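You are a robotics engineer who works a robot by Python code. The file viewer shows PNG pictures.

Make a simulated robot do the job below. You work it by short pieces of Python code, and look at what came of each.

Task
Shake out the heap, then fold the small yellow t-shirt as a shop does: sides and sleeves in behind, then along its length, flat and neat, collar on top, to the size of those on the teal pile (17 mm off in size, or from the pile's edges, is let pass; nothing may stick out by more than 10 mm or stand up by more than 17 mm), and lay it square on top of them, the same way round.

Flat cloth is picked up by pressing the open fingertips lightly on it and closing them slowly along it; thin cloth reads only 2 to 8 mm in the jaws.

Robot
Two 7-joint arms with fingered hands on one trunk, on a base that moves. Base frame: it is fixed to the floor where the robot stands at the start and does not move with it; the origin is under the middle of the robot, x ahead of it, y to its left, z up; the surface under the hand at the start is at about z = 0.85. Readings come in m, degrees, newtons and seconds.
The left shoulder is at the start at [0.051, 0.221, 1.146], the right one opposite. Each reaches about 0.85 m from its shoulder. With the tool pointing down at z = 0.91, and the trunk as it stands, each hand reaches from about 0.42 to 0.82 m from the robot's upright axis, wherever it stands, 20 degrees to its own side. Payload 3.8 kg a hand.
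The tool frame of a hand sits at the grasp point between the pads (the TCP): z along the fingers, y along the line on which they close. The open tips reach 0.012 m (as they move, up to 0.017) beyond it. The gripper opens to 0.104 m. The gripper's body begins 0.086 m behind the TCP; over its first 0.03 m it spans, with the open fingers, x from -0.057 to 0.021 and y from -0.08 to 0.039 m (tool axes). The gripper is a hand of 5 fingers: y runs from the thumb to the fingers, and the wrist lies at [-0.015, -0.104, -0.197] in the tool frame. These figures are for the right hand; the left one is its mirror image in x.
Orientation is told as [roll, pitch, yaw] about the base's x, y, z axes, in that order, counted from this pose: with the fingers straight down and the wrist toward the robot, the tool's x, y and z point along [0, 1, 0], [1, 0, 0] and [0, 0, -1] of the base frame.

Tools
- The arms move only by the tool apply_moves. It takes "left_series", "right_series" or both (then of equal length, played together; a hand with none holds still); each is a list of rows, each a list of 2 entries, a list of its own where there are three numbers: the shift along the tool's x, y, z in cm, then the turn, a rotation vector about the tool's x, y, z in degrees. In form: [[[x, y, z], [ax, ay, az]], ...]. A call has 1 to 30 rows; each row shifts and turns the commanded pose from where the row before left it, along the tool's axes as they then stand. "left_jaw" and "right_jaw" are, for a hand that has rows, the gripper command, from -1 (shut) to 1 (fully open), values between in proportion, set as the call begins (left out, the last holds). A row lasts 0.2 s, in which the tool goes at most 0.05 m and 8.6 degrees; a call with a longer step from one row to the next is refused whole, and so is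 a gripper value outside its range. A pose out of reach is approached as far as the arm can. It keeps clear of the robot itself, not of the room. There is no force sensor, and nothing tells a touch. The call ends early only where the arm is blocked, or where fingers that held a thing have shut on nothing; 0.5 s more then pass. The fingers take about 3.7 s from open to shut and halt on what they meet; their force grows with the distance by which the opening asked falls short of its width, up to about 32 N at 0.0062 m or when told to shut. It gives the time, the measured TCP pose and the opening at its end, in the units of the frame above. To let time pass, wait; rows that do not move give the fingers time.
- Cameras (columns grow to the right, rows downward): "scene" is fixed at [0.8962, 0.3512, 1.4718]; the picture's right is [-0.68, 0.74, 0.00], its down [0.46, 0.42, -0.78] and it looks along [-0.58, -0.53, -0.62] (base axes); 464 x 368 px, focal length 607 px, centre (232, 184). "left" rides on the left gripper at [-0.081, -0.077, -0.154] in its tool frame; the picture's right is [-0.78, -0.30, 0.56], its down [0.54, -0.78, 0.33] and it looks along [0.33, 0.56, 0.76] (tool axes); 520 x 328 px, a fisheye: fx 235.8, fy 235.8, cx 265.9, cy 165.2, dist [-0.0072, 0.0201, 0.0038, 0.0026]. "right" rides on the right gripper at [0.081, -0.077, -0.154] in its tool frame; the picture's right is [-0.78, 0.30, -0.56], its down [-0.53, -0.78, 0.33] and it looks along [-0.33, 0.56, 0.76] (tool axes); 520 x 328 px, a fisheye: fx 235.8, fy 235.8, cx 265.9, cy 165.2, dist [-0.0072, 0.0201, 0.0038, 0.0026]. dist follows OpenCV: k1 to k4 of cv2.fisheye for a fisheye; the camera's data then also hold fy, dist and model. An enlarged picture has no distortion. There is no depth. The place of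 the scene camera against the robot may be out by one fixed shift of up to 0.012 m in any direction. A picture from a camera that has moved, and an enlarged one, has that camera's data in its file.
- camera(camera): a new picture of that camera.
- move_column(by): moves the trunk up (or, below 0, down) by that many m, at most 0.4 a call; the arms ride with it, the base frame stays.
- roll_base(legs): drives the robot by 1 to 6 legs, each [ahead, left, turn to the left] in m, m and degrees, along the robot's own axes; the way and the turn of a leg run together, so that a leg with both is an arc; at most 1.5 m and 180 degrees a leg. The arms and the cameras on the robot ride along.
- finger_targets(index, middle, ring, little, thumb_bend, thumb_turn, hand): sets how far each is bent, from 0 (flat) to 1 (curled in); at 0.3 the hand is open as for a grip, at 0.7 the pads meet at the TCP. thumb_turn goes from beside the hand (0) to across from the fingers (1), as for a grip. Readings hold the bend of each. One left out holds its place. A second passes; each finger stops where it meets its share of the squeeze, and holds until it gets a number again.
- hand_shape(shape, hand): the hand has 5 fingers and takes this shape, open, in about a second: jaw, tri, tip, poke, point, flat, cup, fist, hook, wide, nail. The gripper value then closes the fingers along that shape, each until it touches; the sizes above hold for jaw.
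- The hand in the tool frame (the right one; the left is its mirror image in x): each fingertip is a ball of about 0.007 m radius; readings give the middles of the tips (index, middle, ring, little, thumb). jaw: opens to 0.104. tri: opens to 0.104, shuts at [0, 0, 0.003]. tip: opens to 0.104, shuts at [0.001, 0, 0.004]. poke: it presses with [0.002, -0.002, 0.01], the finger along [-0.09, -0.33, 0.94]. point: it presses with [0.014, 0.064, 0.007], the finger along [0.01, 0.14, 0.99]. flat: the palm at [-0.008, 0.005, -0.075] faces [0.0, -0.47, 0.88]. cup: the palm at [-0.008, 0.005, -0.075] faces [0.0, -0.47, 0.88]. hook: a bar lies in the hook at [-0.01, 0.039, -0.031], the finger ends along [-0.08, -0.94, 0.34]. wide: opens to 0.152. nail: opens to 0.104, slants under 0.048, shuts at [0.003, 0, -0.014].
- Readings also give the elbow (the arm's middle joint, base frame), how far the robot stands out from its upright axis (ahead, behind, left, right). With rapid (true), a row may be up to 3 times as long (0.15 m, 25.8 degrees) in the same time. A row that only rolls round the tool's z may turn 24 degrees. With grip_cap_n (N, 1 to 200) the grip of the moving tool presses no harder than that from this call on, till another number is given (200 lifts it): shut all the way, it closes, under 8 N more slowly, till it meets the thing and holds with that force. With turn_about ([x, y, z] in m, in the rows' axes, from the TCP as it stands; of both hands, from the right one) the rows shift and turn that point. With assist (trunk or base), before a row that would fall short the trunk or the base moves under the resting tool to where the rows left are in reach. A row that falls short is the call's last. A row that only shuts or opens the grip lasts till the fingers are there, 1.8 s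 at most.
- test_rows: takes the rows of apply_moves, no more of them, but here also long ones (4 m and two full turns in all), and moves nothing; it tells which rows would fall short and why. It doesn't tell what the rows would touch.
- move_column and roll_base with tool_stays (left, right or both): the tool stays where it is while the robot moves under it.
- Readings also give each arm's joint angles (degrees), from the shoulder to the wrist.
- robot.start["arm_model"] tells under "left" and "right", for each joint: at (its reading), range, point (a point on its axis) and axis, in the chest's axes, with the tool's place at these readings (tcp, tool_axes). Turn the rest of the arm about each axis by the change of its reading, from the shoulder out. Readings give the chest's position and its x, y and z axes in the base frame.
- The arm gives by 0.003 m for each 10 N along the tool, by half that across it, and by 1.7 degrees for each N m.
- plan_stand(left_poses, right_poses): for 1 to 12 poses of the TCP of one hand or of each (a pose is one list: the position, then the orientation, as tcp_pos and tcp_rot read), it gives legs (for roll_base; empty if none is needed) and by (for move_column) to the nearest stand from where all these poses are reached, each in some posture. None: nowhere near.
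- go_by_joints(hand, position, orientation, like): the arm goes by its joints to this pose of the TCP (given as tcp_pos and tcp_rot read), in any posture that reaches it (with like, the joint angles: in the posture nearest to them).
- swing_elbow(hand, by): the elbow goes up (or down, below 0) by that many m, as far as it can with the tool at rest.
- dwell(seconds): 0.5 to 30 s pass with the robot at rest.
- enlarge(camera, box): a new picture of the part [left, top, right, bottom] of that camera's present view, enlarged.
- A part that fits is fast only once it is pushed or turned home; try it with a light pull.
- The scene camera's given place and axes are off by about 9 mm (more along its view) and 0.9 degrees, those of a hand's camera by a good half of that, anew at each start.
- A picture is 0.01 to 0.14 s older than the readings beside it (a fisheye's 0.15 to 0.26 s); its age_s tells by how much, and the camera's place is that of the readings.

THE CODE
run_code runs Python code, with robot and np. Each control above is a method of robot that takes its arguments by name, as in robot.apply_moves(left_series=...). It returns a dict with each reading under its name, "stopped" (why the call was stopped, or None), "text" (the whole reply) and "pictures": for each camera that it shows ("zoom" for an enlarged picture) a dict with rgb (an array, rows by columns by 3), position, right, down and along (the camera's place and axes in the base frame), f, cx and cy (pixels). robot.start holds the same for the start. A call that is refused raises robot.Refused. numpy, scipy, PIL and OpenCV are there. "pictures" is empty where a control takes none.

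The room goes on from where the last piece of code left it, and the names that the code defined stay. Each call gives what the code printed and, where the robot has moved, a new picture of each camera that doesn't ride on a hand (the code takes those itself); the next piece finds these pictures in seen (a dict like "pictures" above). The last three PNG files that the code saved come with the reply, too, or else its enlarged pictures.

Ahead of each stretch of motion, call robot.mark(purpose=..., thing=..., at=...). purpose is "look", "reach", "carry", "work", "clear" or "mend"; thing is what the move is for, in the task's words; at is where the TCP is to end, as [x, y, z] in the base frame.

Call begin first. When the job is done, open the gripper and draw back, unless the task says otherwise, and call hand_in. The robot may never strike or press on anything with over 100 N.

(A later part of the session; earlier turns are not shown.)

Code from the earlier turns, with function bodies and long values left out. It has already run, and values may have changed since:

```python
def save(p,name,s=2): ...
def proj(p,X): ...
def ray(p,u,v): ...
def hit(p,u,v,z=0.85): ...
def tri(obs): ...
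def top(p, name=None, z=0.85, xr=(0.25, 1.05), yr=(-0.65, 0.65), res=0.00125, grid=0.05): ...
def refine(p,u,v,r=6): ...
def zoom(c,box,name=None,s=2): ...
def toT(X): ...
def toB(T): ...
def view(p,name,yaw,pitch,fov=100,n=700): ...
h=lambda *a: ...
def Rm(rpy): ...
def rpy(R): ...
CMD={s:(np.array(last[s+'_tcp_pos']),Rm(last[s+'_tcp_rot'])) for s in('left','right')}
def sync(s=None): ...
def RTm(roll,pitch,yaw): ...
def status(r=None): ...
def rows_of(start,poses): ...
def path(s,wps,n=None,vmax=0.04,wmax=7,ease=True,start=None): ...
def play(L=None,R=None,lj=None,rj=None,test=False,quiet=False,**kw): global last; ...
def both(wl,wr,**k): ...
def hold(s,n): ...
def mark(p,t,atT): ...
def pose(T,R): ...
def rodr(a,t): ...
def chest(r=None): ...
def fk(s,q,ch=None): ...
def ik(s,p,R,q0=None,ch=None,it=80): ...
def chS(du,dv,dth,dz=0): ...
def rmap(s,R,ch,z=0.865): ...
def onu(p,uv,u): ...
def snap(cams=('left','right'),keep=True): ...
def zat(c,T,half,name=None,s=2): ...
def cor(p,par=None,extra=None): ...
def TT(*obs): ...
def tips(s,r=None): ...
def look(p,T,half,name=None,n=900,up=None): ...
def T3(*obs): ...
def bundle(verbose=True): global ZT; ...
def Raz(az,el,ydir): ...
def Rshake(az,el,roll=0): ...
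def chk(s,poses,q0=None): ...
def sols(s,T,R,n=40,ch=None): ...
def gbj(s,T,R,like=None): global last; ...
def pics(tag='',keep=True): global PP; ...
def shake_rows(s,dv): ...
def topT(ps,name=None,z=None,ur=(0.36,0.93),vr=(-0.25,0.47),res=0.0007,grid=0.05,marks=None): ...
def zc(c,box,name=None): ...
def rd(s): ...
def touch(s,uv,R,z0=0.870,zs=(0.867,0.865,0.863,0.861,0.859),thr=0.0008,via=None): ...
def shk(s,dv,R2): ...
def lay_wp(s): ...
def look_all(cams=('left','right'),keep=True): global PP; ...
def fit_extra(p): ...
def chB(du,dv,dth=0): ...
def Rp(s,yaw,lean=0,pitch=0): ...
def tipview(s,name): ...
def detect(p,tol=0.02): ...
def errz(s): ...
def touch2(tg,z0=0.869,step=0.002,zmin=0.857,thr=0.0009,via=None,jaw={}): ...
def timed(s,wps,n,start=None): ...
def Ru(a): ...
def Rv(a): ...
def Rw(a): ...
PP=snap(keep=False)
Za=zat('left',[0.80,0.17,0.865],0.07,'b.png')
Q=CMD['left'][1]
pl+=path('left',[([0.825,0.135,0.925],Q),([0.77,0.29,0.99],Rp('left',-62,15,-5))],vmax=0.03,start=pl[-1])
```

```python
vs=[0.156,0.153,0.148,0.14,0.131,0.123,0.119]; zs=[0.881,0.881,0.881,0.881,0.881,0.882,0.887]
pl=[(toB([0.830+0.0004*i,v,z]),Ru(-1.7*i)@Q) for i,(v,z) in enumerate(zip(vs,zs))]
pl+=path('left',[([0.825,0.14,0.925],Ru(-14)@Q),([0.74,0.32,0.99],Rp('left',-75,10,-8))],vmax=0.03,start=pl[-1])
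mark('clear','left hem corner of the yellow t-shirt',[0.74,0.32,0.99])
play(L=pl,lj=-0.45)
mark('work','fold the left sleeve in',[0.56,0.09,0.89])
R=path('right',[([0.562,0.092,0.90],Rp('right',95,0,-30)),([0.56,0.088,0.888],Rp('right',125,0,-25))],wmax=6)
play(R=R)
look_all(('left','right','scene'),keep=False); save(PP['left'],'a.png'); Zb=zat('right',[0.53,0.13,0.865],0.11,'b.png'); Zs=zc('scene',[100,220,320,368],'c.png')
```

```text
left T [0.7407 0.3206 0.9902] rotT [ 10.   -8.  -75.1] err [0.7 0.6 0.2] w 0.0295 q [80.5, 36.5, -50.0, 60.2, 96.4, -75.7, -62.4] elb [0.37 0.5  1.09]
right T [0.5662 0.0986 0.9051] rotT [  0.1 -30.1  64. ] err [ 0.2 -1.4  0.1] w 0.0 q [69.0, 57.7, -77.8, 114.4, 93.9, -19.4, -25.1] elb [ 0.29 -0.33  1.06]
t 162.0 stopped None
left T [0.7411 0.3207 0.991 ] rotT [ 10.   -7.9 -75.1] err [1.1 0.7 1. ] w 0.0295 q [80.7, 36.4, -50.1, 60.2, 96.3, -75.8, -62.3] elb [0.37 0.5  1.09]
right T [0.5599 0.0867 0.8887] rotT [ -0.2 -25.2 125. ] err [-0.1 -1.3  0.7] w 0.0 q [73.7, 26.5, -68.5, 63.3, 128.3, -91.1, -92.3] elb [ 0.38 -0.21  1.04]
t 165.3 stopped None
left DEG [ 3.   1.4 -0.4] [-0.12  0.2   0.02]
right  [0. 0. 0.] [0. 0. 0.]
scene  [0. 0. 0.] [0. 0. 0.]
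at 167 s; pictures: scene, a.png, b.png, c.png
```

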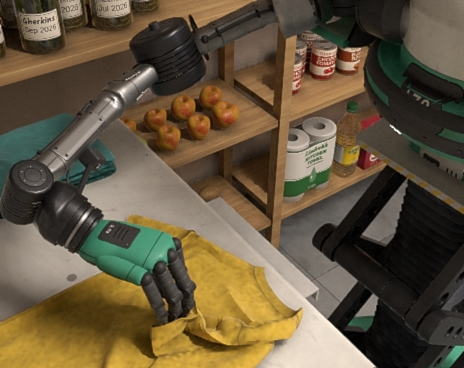

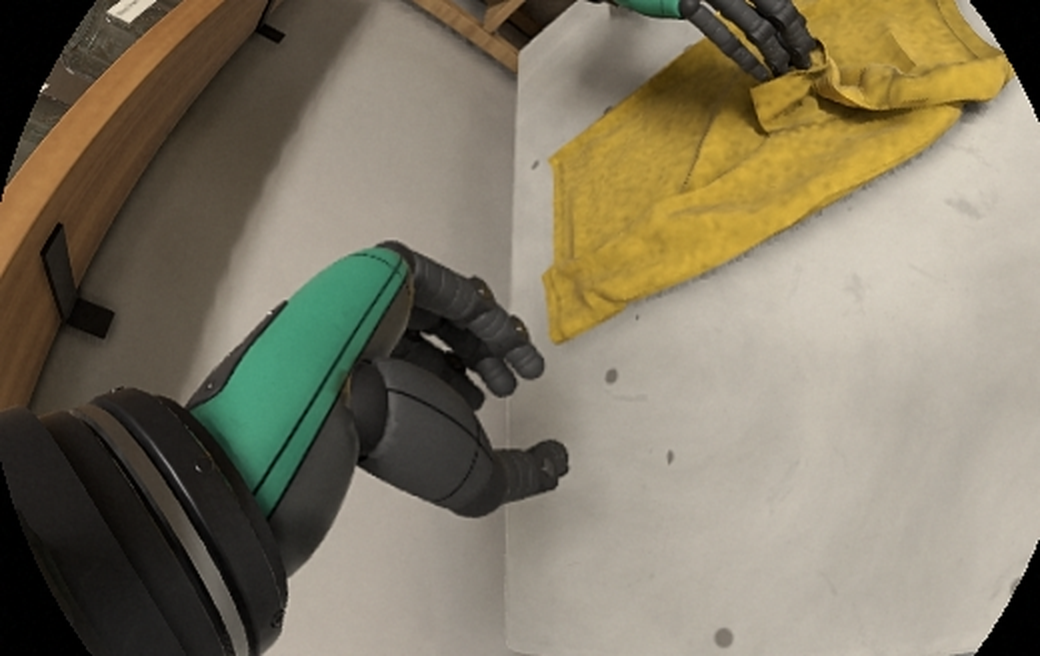

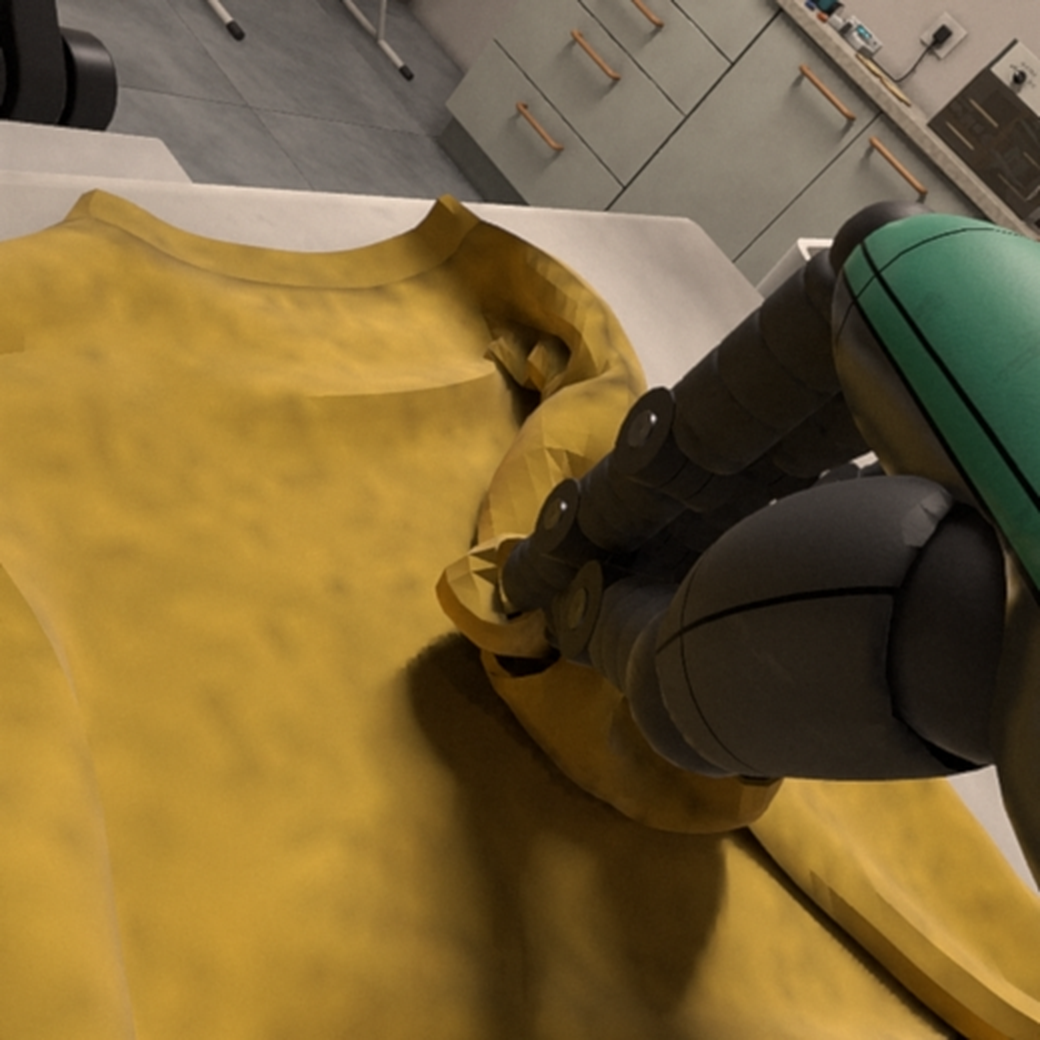

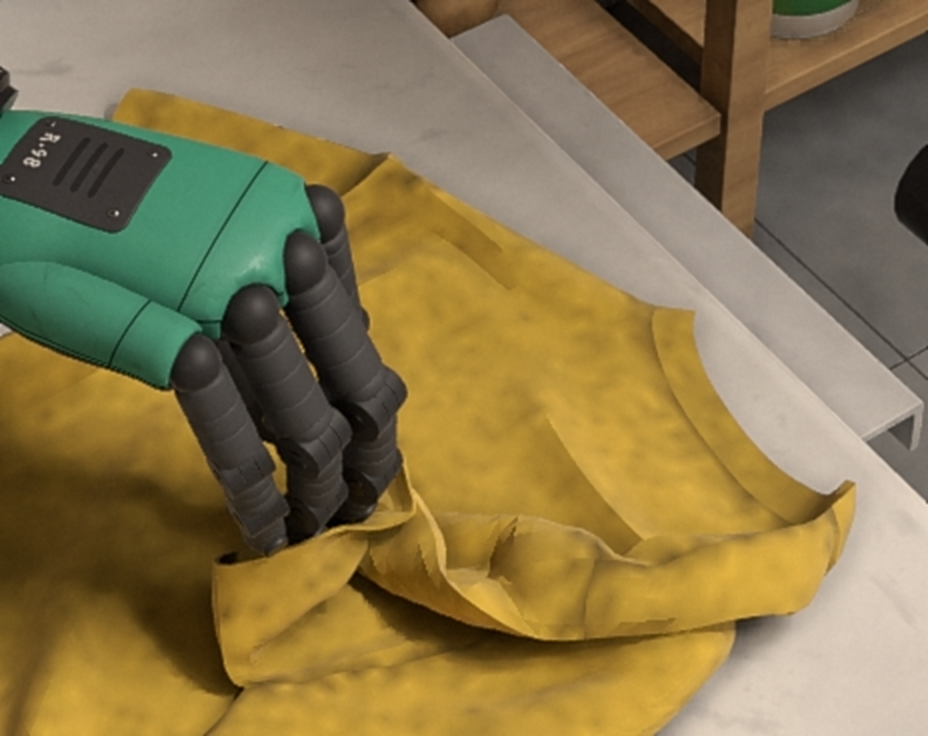

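```python
Q=CMD['right'][1]
pr=[(toB([0.56,0.086,0.884]),Q),(toB([0.561,0.084,0.882]),Q),(toB([0.563,0.081,0.882]),Q),(toB([0.566,0.076,0.882]),Q),(toB([0.569,0.071,0.883]),Q),(toB([0.571,0.067,0.888]),Q)]
pr+=path('right',[([0.57,0.06,0.93],Rp('right',110,0,-22)),([0.54,0.07,0.98],Rp('right',55,0,-8))],vmax=0.03,wmax=8,start=pr[-1])
mark('clear','left sleeve of the yellow t-shirt',[0.54,0.07,0.98])
play(R=pr,rj=-0.4)
look_all(('left','right','scene'),keep=False); Zb=zat('right',[0.52,0.15,0.865],0.11,'b.png'); Zs=zc('scene',[130,250,320,368],'c.png'); Zb['extra']=PP['right']['extra']
topT([Zb,PP['right']],'a.png',ur=(0.4,0.88),vr=(-0.06,0.30),res=0.0005,grid=0.02)
```

```text
left T [0.7409 0.3208 0.991 ] rotT [ 10.   -7.9 -75.1] err [0.9 0.8 1. ] w 0.0295 q [80.7, 36.4, -50.0, 60.2, 96.3, -75.8, -62.3] elb [0.37 0.5  1.09]
right T [0.5399 0.068  0.9806] rotT [-0.1 -8.  55. ] err [-0.1 -2.   0.6] w 0.0319 q [89.3, 57.2, -77.6, 122.8, 79.7, -52.5, 12.5] elb [ 0.31 -0.33  1.12]
t 170.8 stopped None
left DEG [ 3.1  1.5 -0.4] [-0.13  0.2   0.01]
right GI [-4.  -2.1 -1.5] [ 0.75 -0.3  -0.16]
scene  [0. 0. 0.] [0. 0. 0.]
at 171 s; pictures: scene, b.png, c.png, a.png
```

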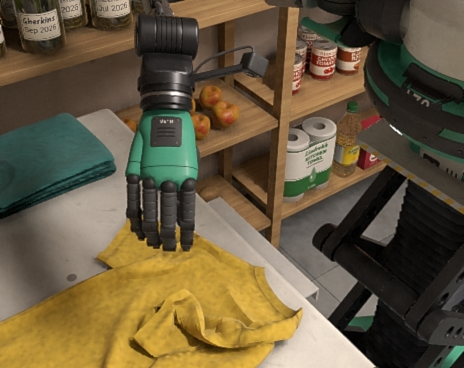

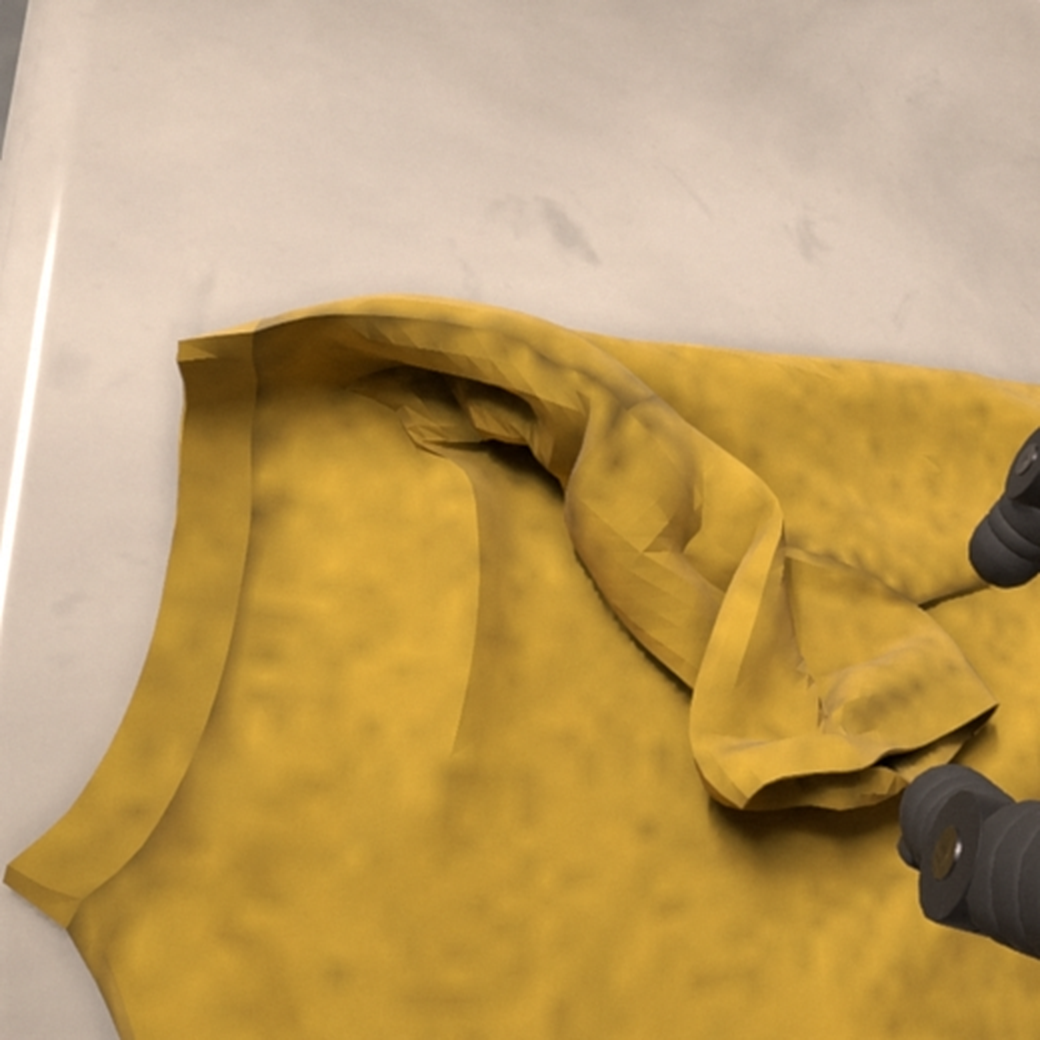

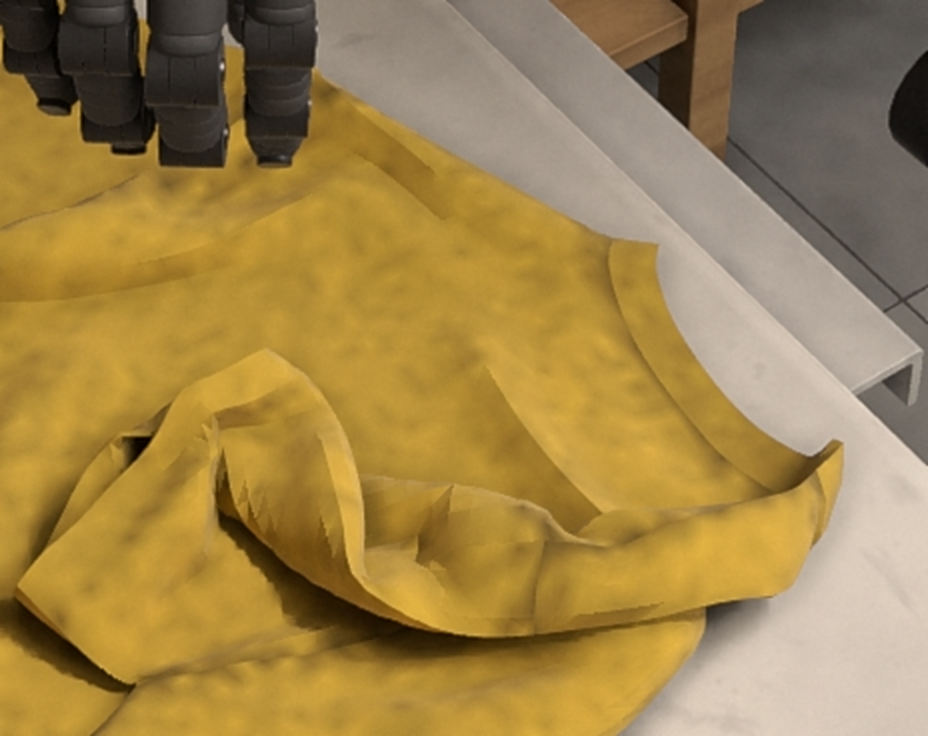

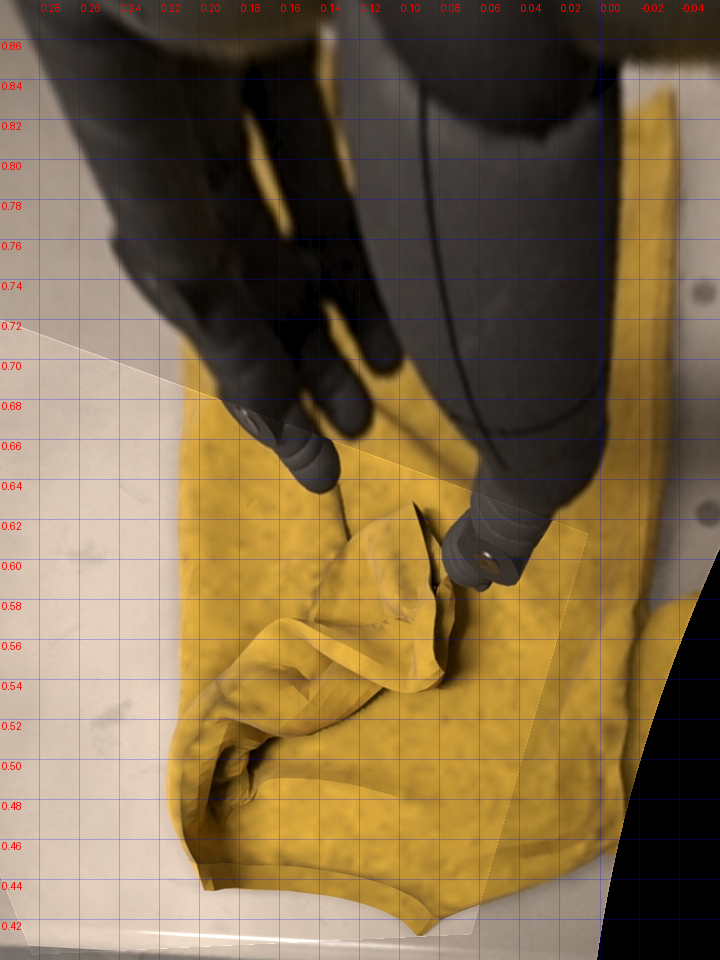

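```python
import inspect
status()
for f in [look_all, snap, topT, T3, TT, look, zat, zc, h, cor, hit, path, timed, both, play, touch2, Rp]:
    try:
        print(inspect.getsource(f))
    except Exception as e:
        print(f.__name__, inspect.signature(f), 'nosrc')
```

```text
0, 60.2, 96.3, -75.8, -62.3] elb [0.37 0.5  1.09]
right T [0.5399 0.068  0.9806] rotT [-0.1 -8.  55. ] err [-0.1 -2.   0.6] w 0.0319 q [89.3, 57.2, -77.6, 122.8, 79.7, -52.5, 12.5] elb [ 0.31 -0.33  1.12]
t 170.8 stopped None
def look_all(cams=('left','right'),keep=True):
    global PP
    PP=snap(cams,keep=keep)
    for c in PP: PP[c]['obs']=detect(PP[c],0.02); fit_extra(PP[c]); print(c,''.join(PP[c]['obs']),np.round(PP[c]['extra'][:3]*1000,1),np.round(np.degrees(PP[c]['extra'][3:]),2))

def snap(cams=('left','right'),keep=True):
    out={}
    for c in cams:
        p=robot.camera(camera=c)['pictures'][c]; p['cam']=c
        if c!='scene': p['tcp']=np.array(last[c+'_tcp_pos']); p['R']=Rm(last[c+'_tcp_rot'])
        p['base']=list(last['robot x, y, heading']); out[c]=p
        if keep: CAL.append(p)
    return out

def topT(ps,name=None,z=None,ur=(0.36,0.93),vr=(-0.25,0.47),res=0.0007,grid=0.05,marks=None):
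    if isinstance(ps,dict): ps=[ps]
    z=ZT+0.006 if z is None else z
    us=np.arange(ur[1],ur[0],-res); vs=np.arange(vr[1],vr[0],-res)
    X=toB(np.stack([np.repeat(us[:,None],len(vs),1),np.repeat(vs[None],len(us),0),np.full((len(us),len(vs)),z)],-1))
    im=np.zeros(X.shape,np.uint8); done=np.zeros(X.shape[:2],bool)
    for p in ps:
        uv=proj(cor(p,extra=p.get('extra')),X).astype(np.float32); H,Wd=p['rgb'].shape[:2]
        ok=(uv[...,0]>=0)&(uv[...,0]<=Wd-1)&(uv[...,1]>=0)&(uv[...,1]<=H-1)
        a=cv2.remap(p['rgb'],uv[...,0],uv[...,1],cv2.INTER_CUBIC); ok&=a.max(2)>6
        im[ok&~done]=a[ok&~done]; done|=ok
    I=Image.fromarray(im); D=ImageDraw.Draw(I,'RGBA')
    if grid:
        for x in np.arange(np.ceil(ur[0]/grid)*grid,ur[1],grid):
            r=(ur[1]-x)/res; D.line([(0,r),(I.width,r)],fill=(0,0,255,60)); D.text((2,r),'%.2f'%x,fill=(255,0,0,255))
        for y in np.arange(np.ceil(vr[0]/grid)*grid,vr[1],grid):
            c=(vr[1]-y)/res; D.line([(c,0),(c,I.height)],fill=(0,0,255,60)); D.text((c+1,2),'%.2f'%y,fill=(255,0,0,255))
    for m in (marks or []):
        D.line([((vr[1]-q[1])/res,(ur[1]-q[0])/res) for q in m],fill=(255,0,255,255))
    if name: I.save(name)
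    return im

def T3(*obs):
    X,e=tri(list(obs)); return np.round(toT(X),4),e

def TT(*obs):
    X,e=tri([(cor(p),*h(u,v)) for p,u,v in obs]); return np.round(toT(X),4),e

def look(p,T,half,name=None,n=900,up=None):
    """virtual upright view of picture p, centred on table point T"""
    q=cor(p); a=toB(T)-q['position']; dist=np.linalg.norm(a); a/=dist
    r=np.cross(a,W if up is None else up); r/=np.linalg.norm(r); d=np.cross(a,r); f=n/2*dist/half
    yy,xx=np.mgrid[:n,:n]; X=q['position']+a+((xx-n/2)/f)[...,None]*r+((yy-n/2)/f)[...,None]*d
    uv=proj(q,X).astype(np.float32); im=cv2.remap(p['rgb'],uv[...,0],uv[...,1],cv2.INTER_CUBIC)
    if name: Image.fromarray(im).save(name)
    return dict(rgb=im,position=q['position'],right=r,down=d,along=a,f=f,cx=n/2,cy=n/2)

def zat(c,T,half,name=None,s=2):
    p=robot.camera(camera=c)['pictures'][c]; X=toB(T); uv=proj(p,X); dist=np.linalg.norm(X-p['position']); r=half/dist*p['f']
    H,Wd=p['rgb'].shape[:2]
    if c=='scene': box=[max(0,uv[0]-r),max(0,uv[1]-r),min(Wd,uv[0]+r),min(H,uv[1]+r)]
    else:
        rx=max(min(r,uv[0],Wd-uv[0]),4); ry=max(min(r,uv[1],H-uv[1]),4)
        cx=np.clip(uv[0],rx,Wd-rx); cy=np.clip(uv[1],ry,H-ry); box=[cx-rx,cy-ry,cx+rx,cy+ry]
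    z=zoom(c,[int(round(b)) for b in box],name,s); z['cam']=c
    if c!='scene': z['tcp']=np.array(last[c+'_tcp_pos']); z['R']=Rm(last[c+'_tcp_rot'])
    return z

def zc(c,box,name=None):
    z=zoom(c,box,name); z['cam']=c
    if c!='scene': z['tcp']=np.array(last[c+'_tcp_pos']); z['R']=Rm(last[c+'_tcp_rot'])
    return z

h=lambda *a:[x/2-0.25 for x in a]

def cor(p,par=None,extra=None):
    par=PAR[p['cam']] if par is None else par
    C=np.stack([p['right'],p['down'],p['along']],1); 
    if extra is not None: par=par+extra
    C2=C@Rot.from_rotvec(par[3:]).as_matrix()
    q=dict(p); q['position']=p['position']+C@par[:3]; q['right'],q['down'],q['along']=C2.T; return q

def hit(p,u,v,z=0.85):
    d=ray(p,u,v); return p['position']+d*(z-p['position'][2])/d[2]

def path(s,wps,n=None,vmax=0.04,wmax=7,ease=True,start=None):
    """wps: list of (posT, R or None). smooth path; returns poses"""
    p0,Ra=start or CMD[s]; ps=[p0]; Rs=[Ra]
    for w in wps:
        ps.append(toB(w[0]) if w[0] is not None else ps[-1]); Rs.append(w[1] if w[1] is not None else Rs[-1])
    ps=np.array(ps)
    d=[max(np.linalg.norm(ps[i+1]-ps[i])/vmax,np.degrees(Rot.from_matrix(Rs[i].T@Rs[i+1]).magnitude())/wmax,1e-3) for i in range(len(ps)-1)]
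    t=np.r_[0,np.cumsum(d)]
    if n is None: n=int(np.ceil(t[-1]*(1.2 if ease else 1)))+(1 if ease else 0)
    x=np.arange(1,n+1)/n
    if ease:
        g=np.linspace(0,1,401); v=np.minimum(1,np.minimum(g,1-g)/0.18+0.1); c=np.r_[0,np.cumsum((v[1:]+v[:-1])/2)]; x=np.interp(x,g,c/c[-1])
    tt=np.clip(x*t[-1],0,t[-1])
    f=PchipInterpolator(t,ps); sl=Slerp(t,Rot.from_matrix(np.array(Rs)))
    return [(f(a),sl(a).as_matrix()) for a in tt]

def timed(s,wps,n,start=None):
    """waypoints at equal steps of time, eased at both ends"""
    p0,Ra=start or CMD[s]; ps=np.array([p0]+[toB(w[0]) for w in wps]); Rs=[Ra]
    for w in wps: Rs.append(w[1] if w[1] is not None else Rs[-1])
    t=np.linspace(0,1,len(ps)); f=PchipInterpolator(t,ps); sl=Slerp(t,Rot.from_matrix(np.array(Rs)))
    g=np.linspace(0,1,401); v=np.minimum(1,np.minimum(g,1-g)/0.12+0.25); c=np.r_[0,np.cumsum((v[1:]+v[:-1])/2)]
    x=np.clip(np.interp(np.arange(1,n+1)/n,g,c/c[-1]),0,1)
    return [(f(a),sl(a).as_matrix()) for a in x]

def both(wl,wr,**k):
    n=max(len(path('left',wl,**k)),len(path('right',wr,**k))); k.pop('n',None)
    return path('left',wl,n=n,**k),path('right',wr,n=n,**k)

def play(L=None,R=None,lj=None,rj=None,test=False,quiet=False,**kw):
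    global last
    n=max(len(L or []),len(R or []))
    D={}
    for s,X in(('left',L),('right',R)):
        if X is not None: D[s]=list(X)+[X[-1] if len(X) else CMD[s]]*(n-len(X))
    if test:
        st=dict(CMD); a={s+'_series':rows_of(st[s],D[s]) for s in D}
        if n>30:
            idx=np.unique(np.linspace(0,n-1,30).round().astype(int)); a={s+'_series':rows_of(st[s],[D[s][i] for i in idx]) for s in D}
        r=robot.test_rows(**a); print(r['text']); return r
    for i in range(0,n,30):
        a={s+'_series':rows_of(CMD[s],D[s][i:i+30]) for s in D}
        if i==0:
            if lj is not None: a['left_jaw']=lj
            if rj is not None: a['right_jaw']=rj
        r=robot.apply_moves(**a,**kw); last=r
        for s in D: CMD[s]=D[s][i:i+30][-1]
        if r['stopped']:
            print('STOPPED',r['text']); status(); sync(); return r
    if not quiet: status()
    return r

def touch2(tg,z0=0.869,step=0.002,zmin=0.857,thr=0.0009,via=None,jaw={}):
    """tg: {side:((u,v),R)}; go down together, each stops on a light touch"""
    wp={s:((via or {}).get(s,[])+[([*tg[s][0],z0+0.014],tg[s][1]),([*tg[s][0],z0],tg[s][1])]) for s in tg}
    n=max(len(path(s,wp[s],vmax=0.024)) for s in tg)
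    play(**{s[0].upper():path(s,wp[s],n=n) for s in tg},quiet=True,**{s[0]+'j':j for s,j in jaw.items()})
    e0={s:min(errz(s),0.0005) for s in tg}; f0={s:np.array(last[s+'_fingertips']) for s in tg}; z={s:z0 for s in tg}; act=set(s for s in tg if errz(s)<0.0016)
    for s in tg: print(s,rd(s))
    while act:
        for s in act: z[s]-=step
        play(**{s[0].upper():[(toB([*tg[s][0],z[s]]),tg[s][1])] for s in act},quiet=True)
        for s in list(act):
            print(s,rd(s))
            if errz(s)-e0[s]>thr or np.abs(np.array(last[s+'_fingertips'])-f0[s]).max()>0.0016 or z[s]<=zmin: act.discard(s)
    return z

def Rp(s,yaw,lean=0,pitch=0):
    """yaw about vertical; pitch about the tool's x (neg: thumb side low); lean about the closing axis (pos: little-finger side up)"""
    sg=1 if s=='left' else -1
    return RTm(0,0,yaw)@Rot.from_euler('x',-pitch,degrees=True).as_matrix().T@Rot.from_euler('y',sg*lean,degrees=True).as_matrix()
at 171 s; pictures: none, as the robot has not moved
```

```python
PP=snap(('left','right','scene'),keep=False)
zs=zat('scene',[0.58,0.10,0.86],0.24,'a.png')
save(PP['right'],'b.png'); save(PP['left'],'c.png')
```

```text
at 171 s; pictures: a.png, b.png, c.png
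```

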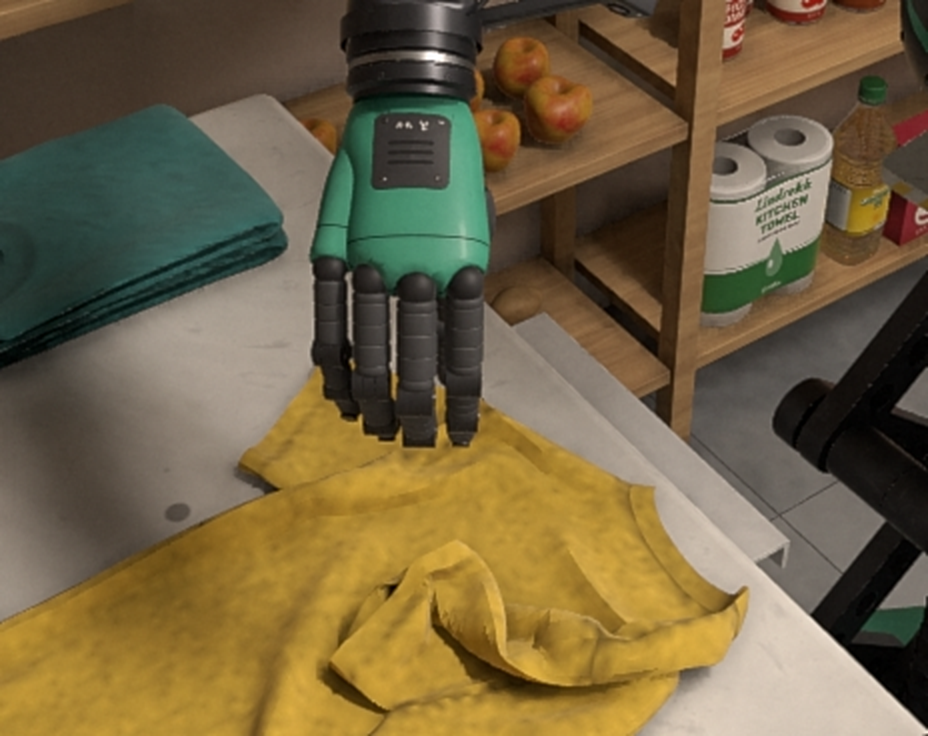

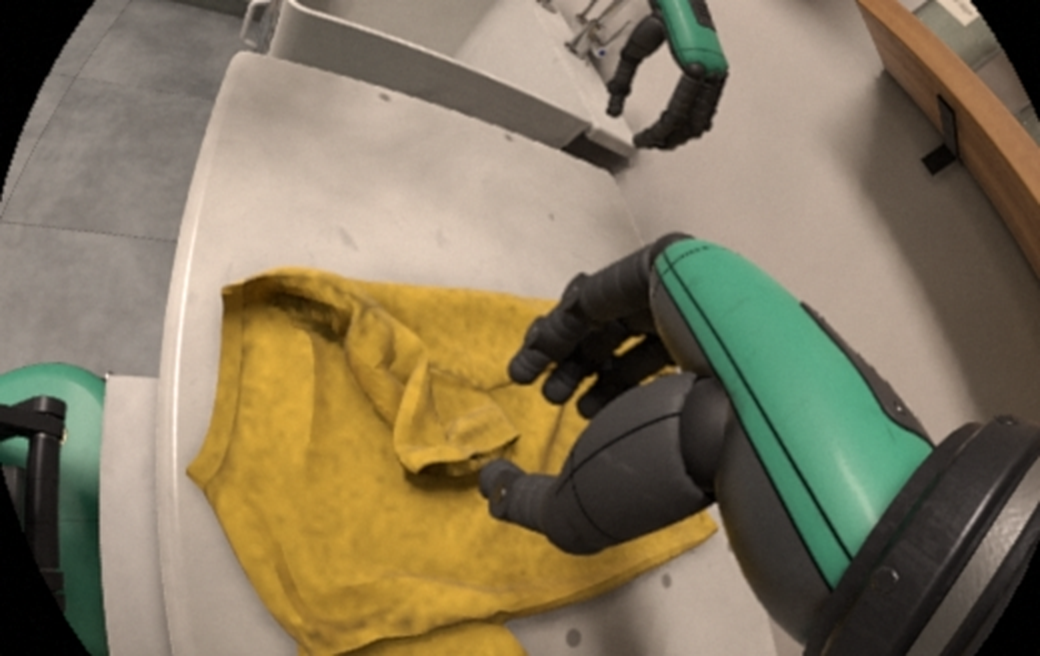

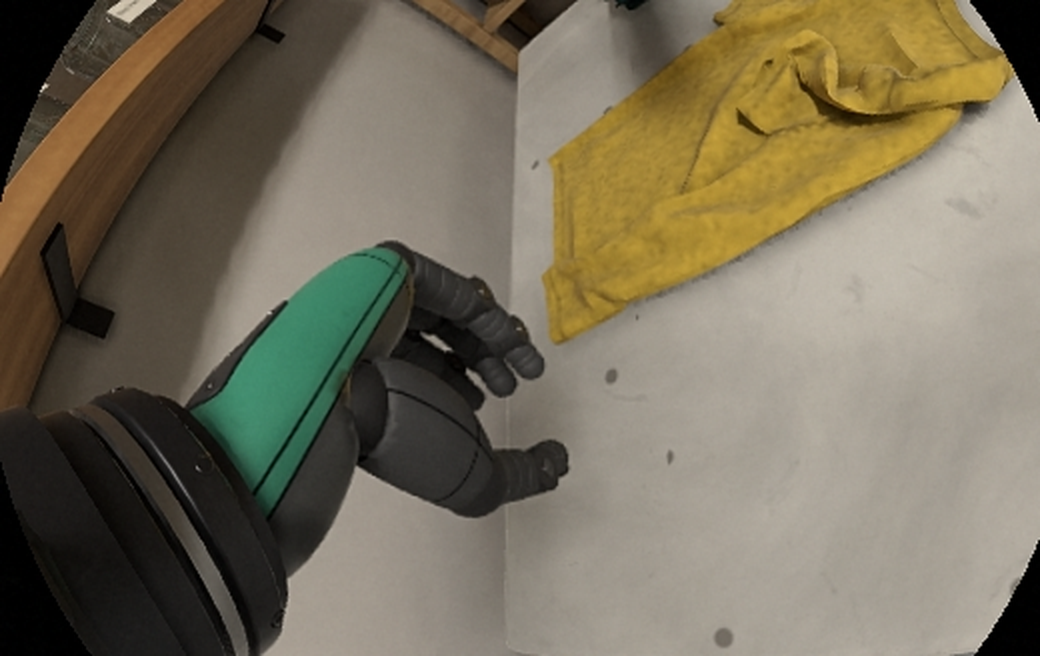

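```python
zs=zat('scene',[0.52,0.14,0.865],0.125,'a.png')
zr=zc('right',[100,120,280,260],'b.png')
zl=zc('left',[350,0,520,90],'c.png')
for z in (zs,zr,zl): print(z['rgb'].shape, np.round(toT(cor(z)['position']),3))
```

```text
(368, 464, 3) [0.806 0.511 1.466]
(520, 520, 3) [0.426 0.039 1.117]
(520, 520, 3) [0.606 0.391 1.117]
at 171 s; pictures: a.png, b.png, c.png
```

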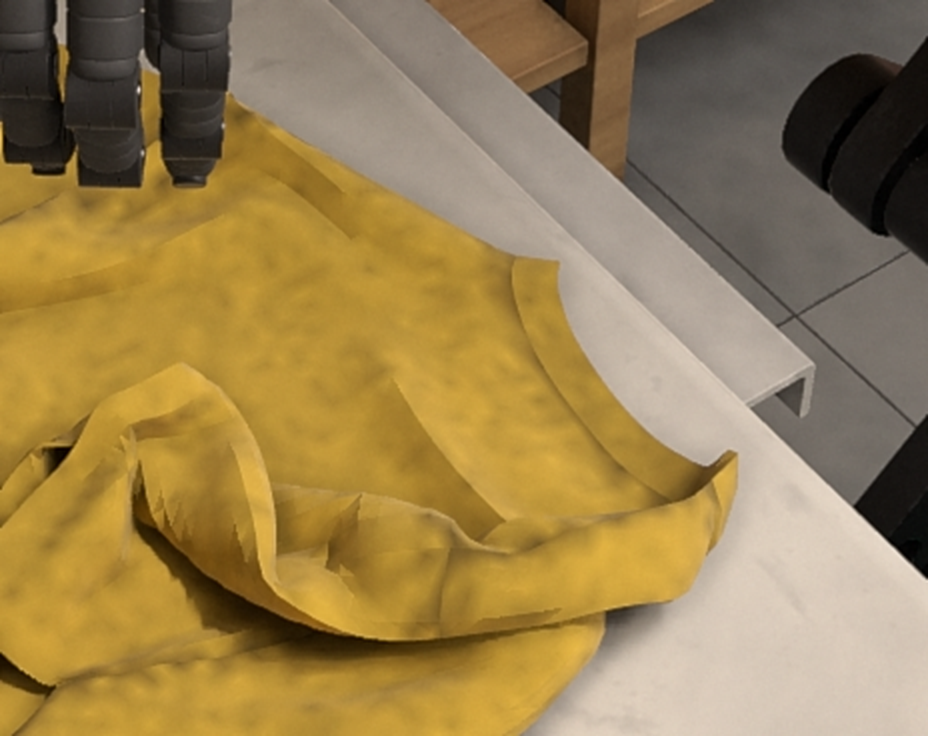

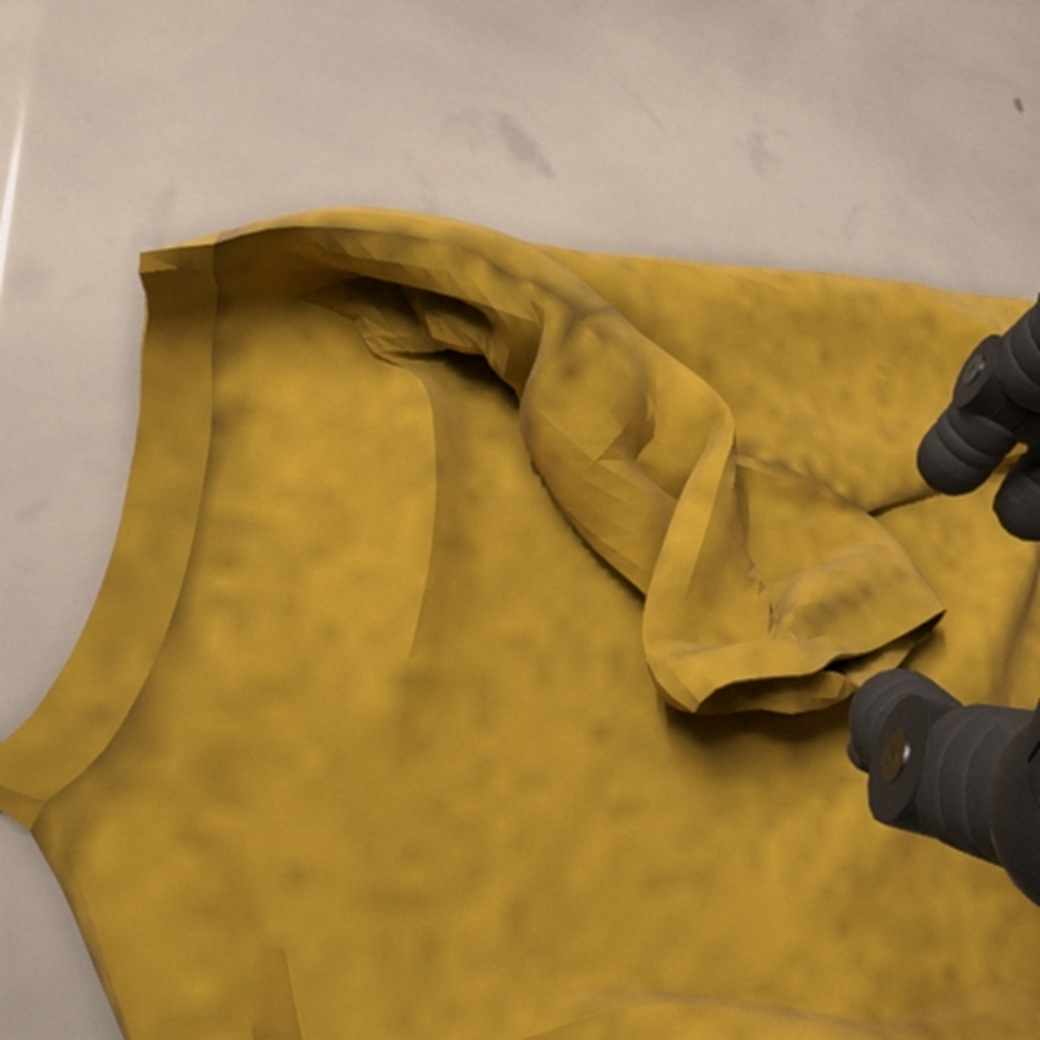

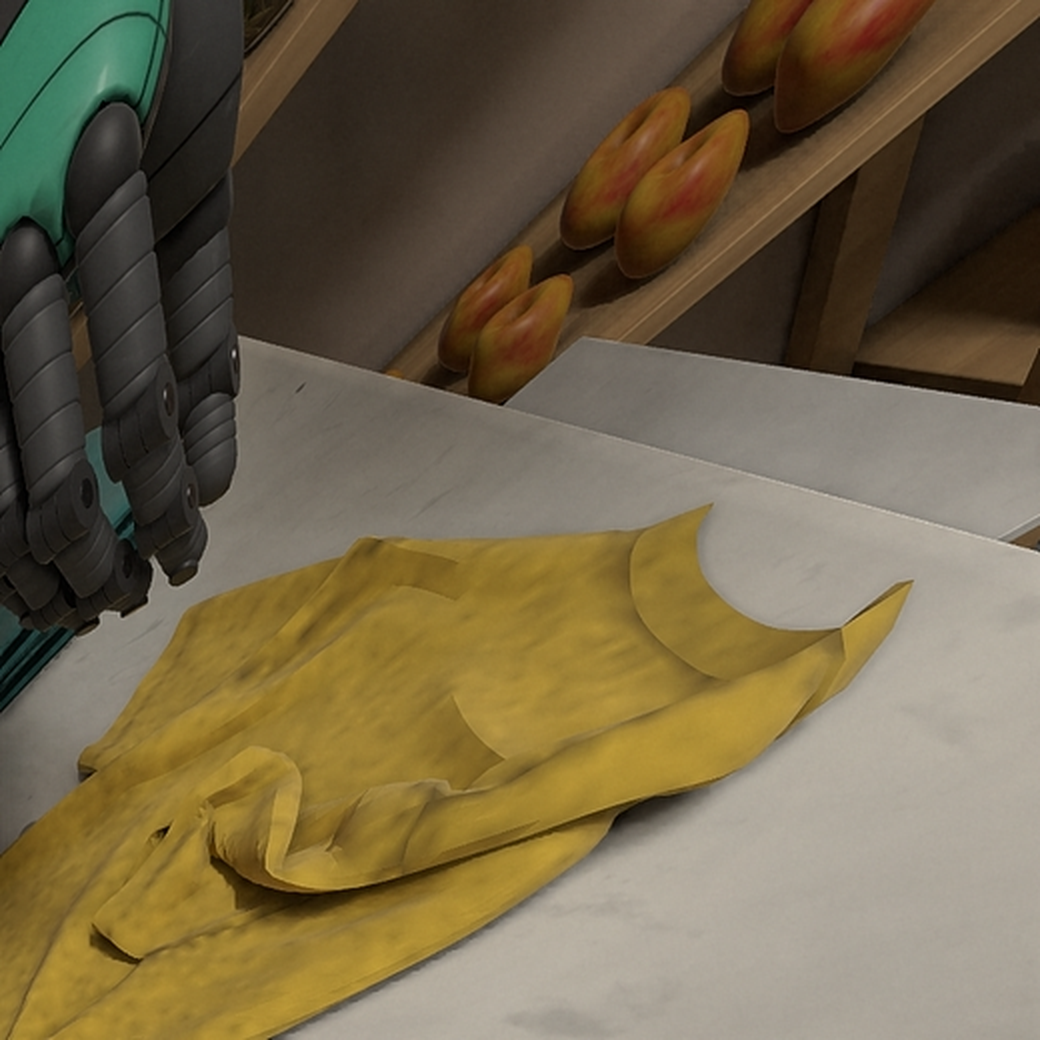

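```python
print('collar tip L',TT((zs,737,452),(zr,140,254),(zl,912,581)))
print('collar tip R',TT((zs,558,262),(zl,712,504)))
print('collar seam L',TT((zs,712,487),(zr,214,243),(zl,843,626)))
print('cuff under',TT((zr,944,611),(zl,92,923)))
print('armpit',TT((zs,55,687),(zr,870,514),(zl,138,961)))
print('cuff top',TT((zs,183,363),(zr,690,705),(zl,255,747)))
print('bend',TT((zs,272,585),(zr,728,415),(zl,275,875)))
print('lump',TT((zs,360,495),(zr,600,460),(zl,360,800)))
print('lump2',TT((zs,450,520),(zr,540,320),(zl,440,785)))
print('crease',TT((zs,130,435),(zr,772,620),(zl,205,805)))
print('wr end',TT((zs,396,380),(zr,412,655),(zl,453,693)))
topT([zr,PP['right']],'a.png',z=0.865,ur=(0.38,0.70),vr=(-0.12,0.28),res=0.0004,grid=0.02)
topT([zs],'b.png',z=0.865,ur=(0.38,0.70),vr=(-0.12,0.28),res=0.0004,grid=0.02);
```

```text
collar tip L (array([0.4406, 0.1788, 0.8814]), [0.0013, 0.001, 0.0023])
collar tip R (array([0.4267, 0.0896, 0.8664]), [0.0013, 0.0013])
collar seam L (array([0.4528, 0.1827, 0.8822]), [0.002, 0.0009, 0.0024])
cuff under (array([0.6274, 0.0839, 0.8694]), [0.002, 0.002])
armpit (array([0.6158, 0.12  , 0.86  ]), [0.0036, 0.0014, 0.0035])
cuff top (array([0.5404, 0.0696, 0.8834]), [0.001, 0.0038, 0.0046])
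bend (array([0.5626, 0.1425, 0.8817]), [0.0012, 0.0004, 0.0014])
lump (array([0.5287, 0.1315, 0.8798]), [0.0023, 0.0017, 0.0038])
lump2 (array([0.5176, 0.1605, 0.8914]), [0.0015, 0.0049, 0.0035])
crease (array([0.5652, 0.0846, 0.8854]), [0.0005, 0.0049, 0.0046])
wr end (array([0.4881, 0.0943, 0.8645]), [0.0015, 0.0022, 0.0034])
at 171 s; pictures: a.png, b.png
```

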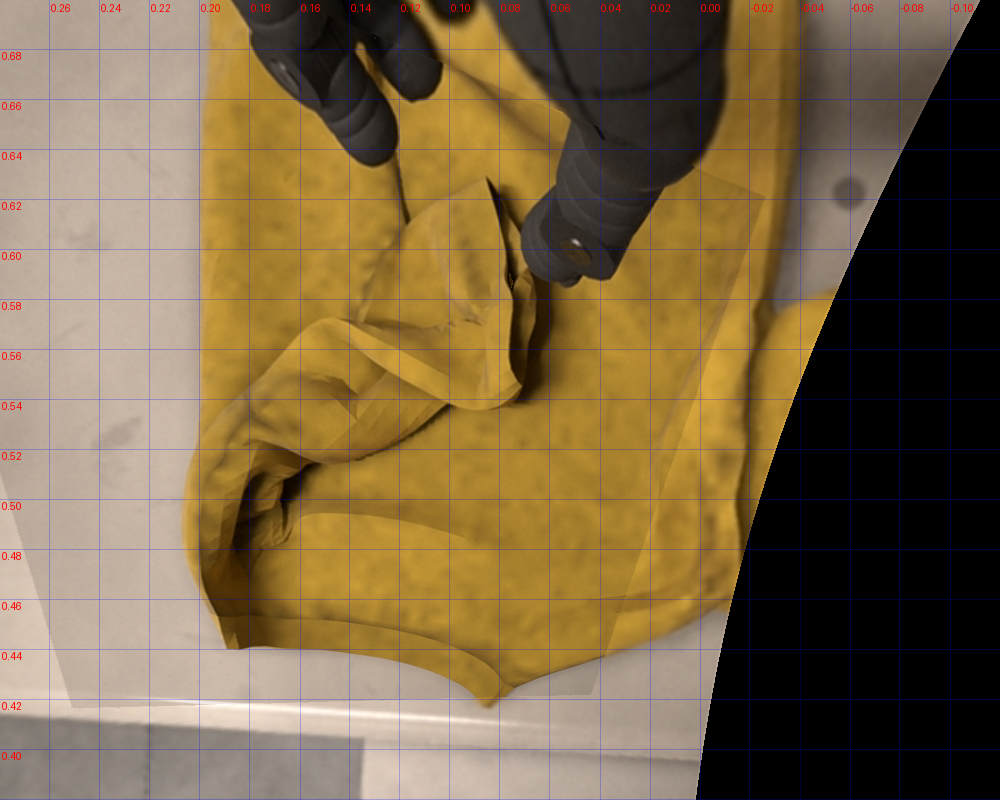

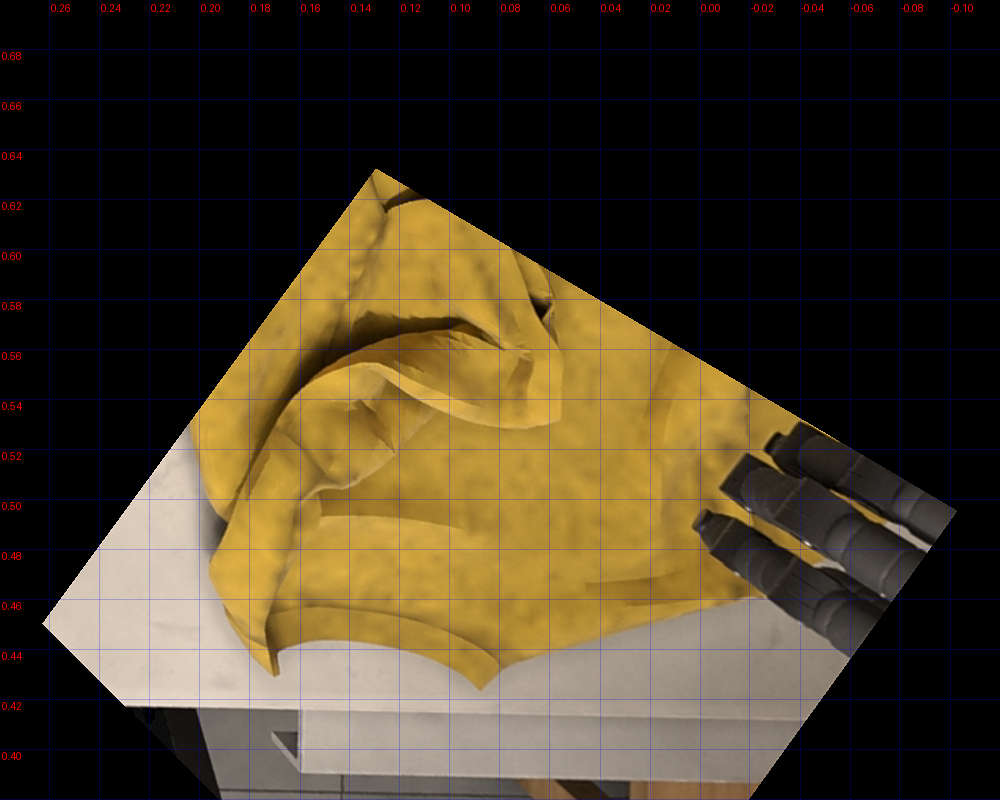

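```python
zs2=zc('scene',[0,150,330,368],'a.png')
zl2=zc('left',[250,10,420,185],'b.png')
zr2=zc('right',[80,200,380,328],'c.png')
```

```text
at 171 s; pictures: a.png, b.png, c.png
```

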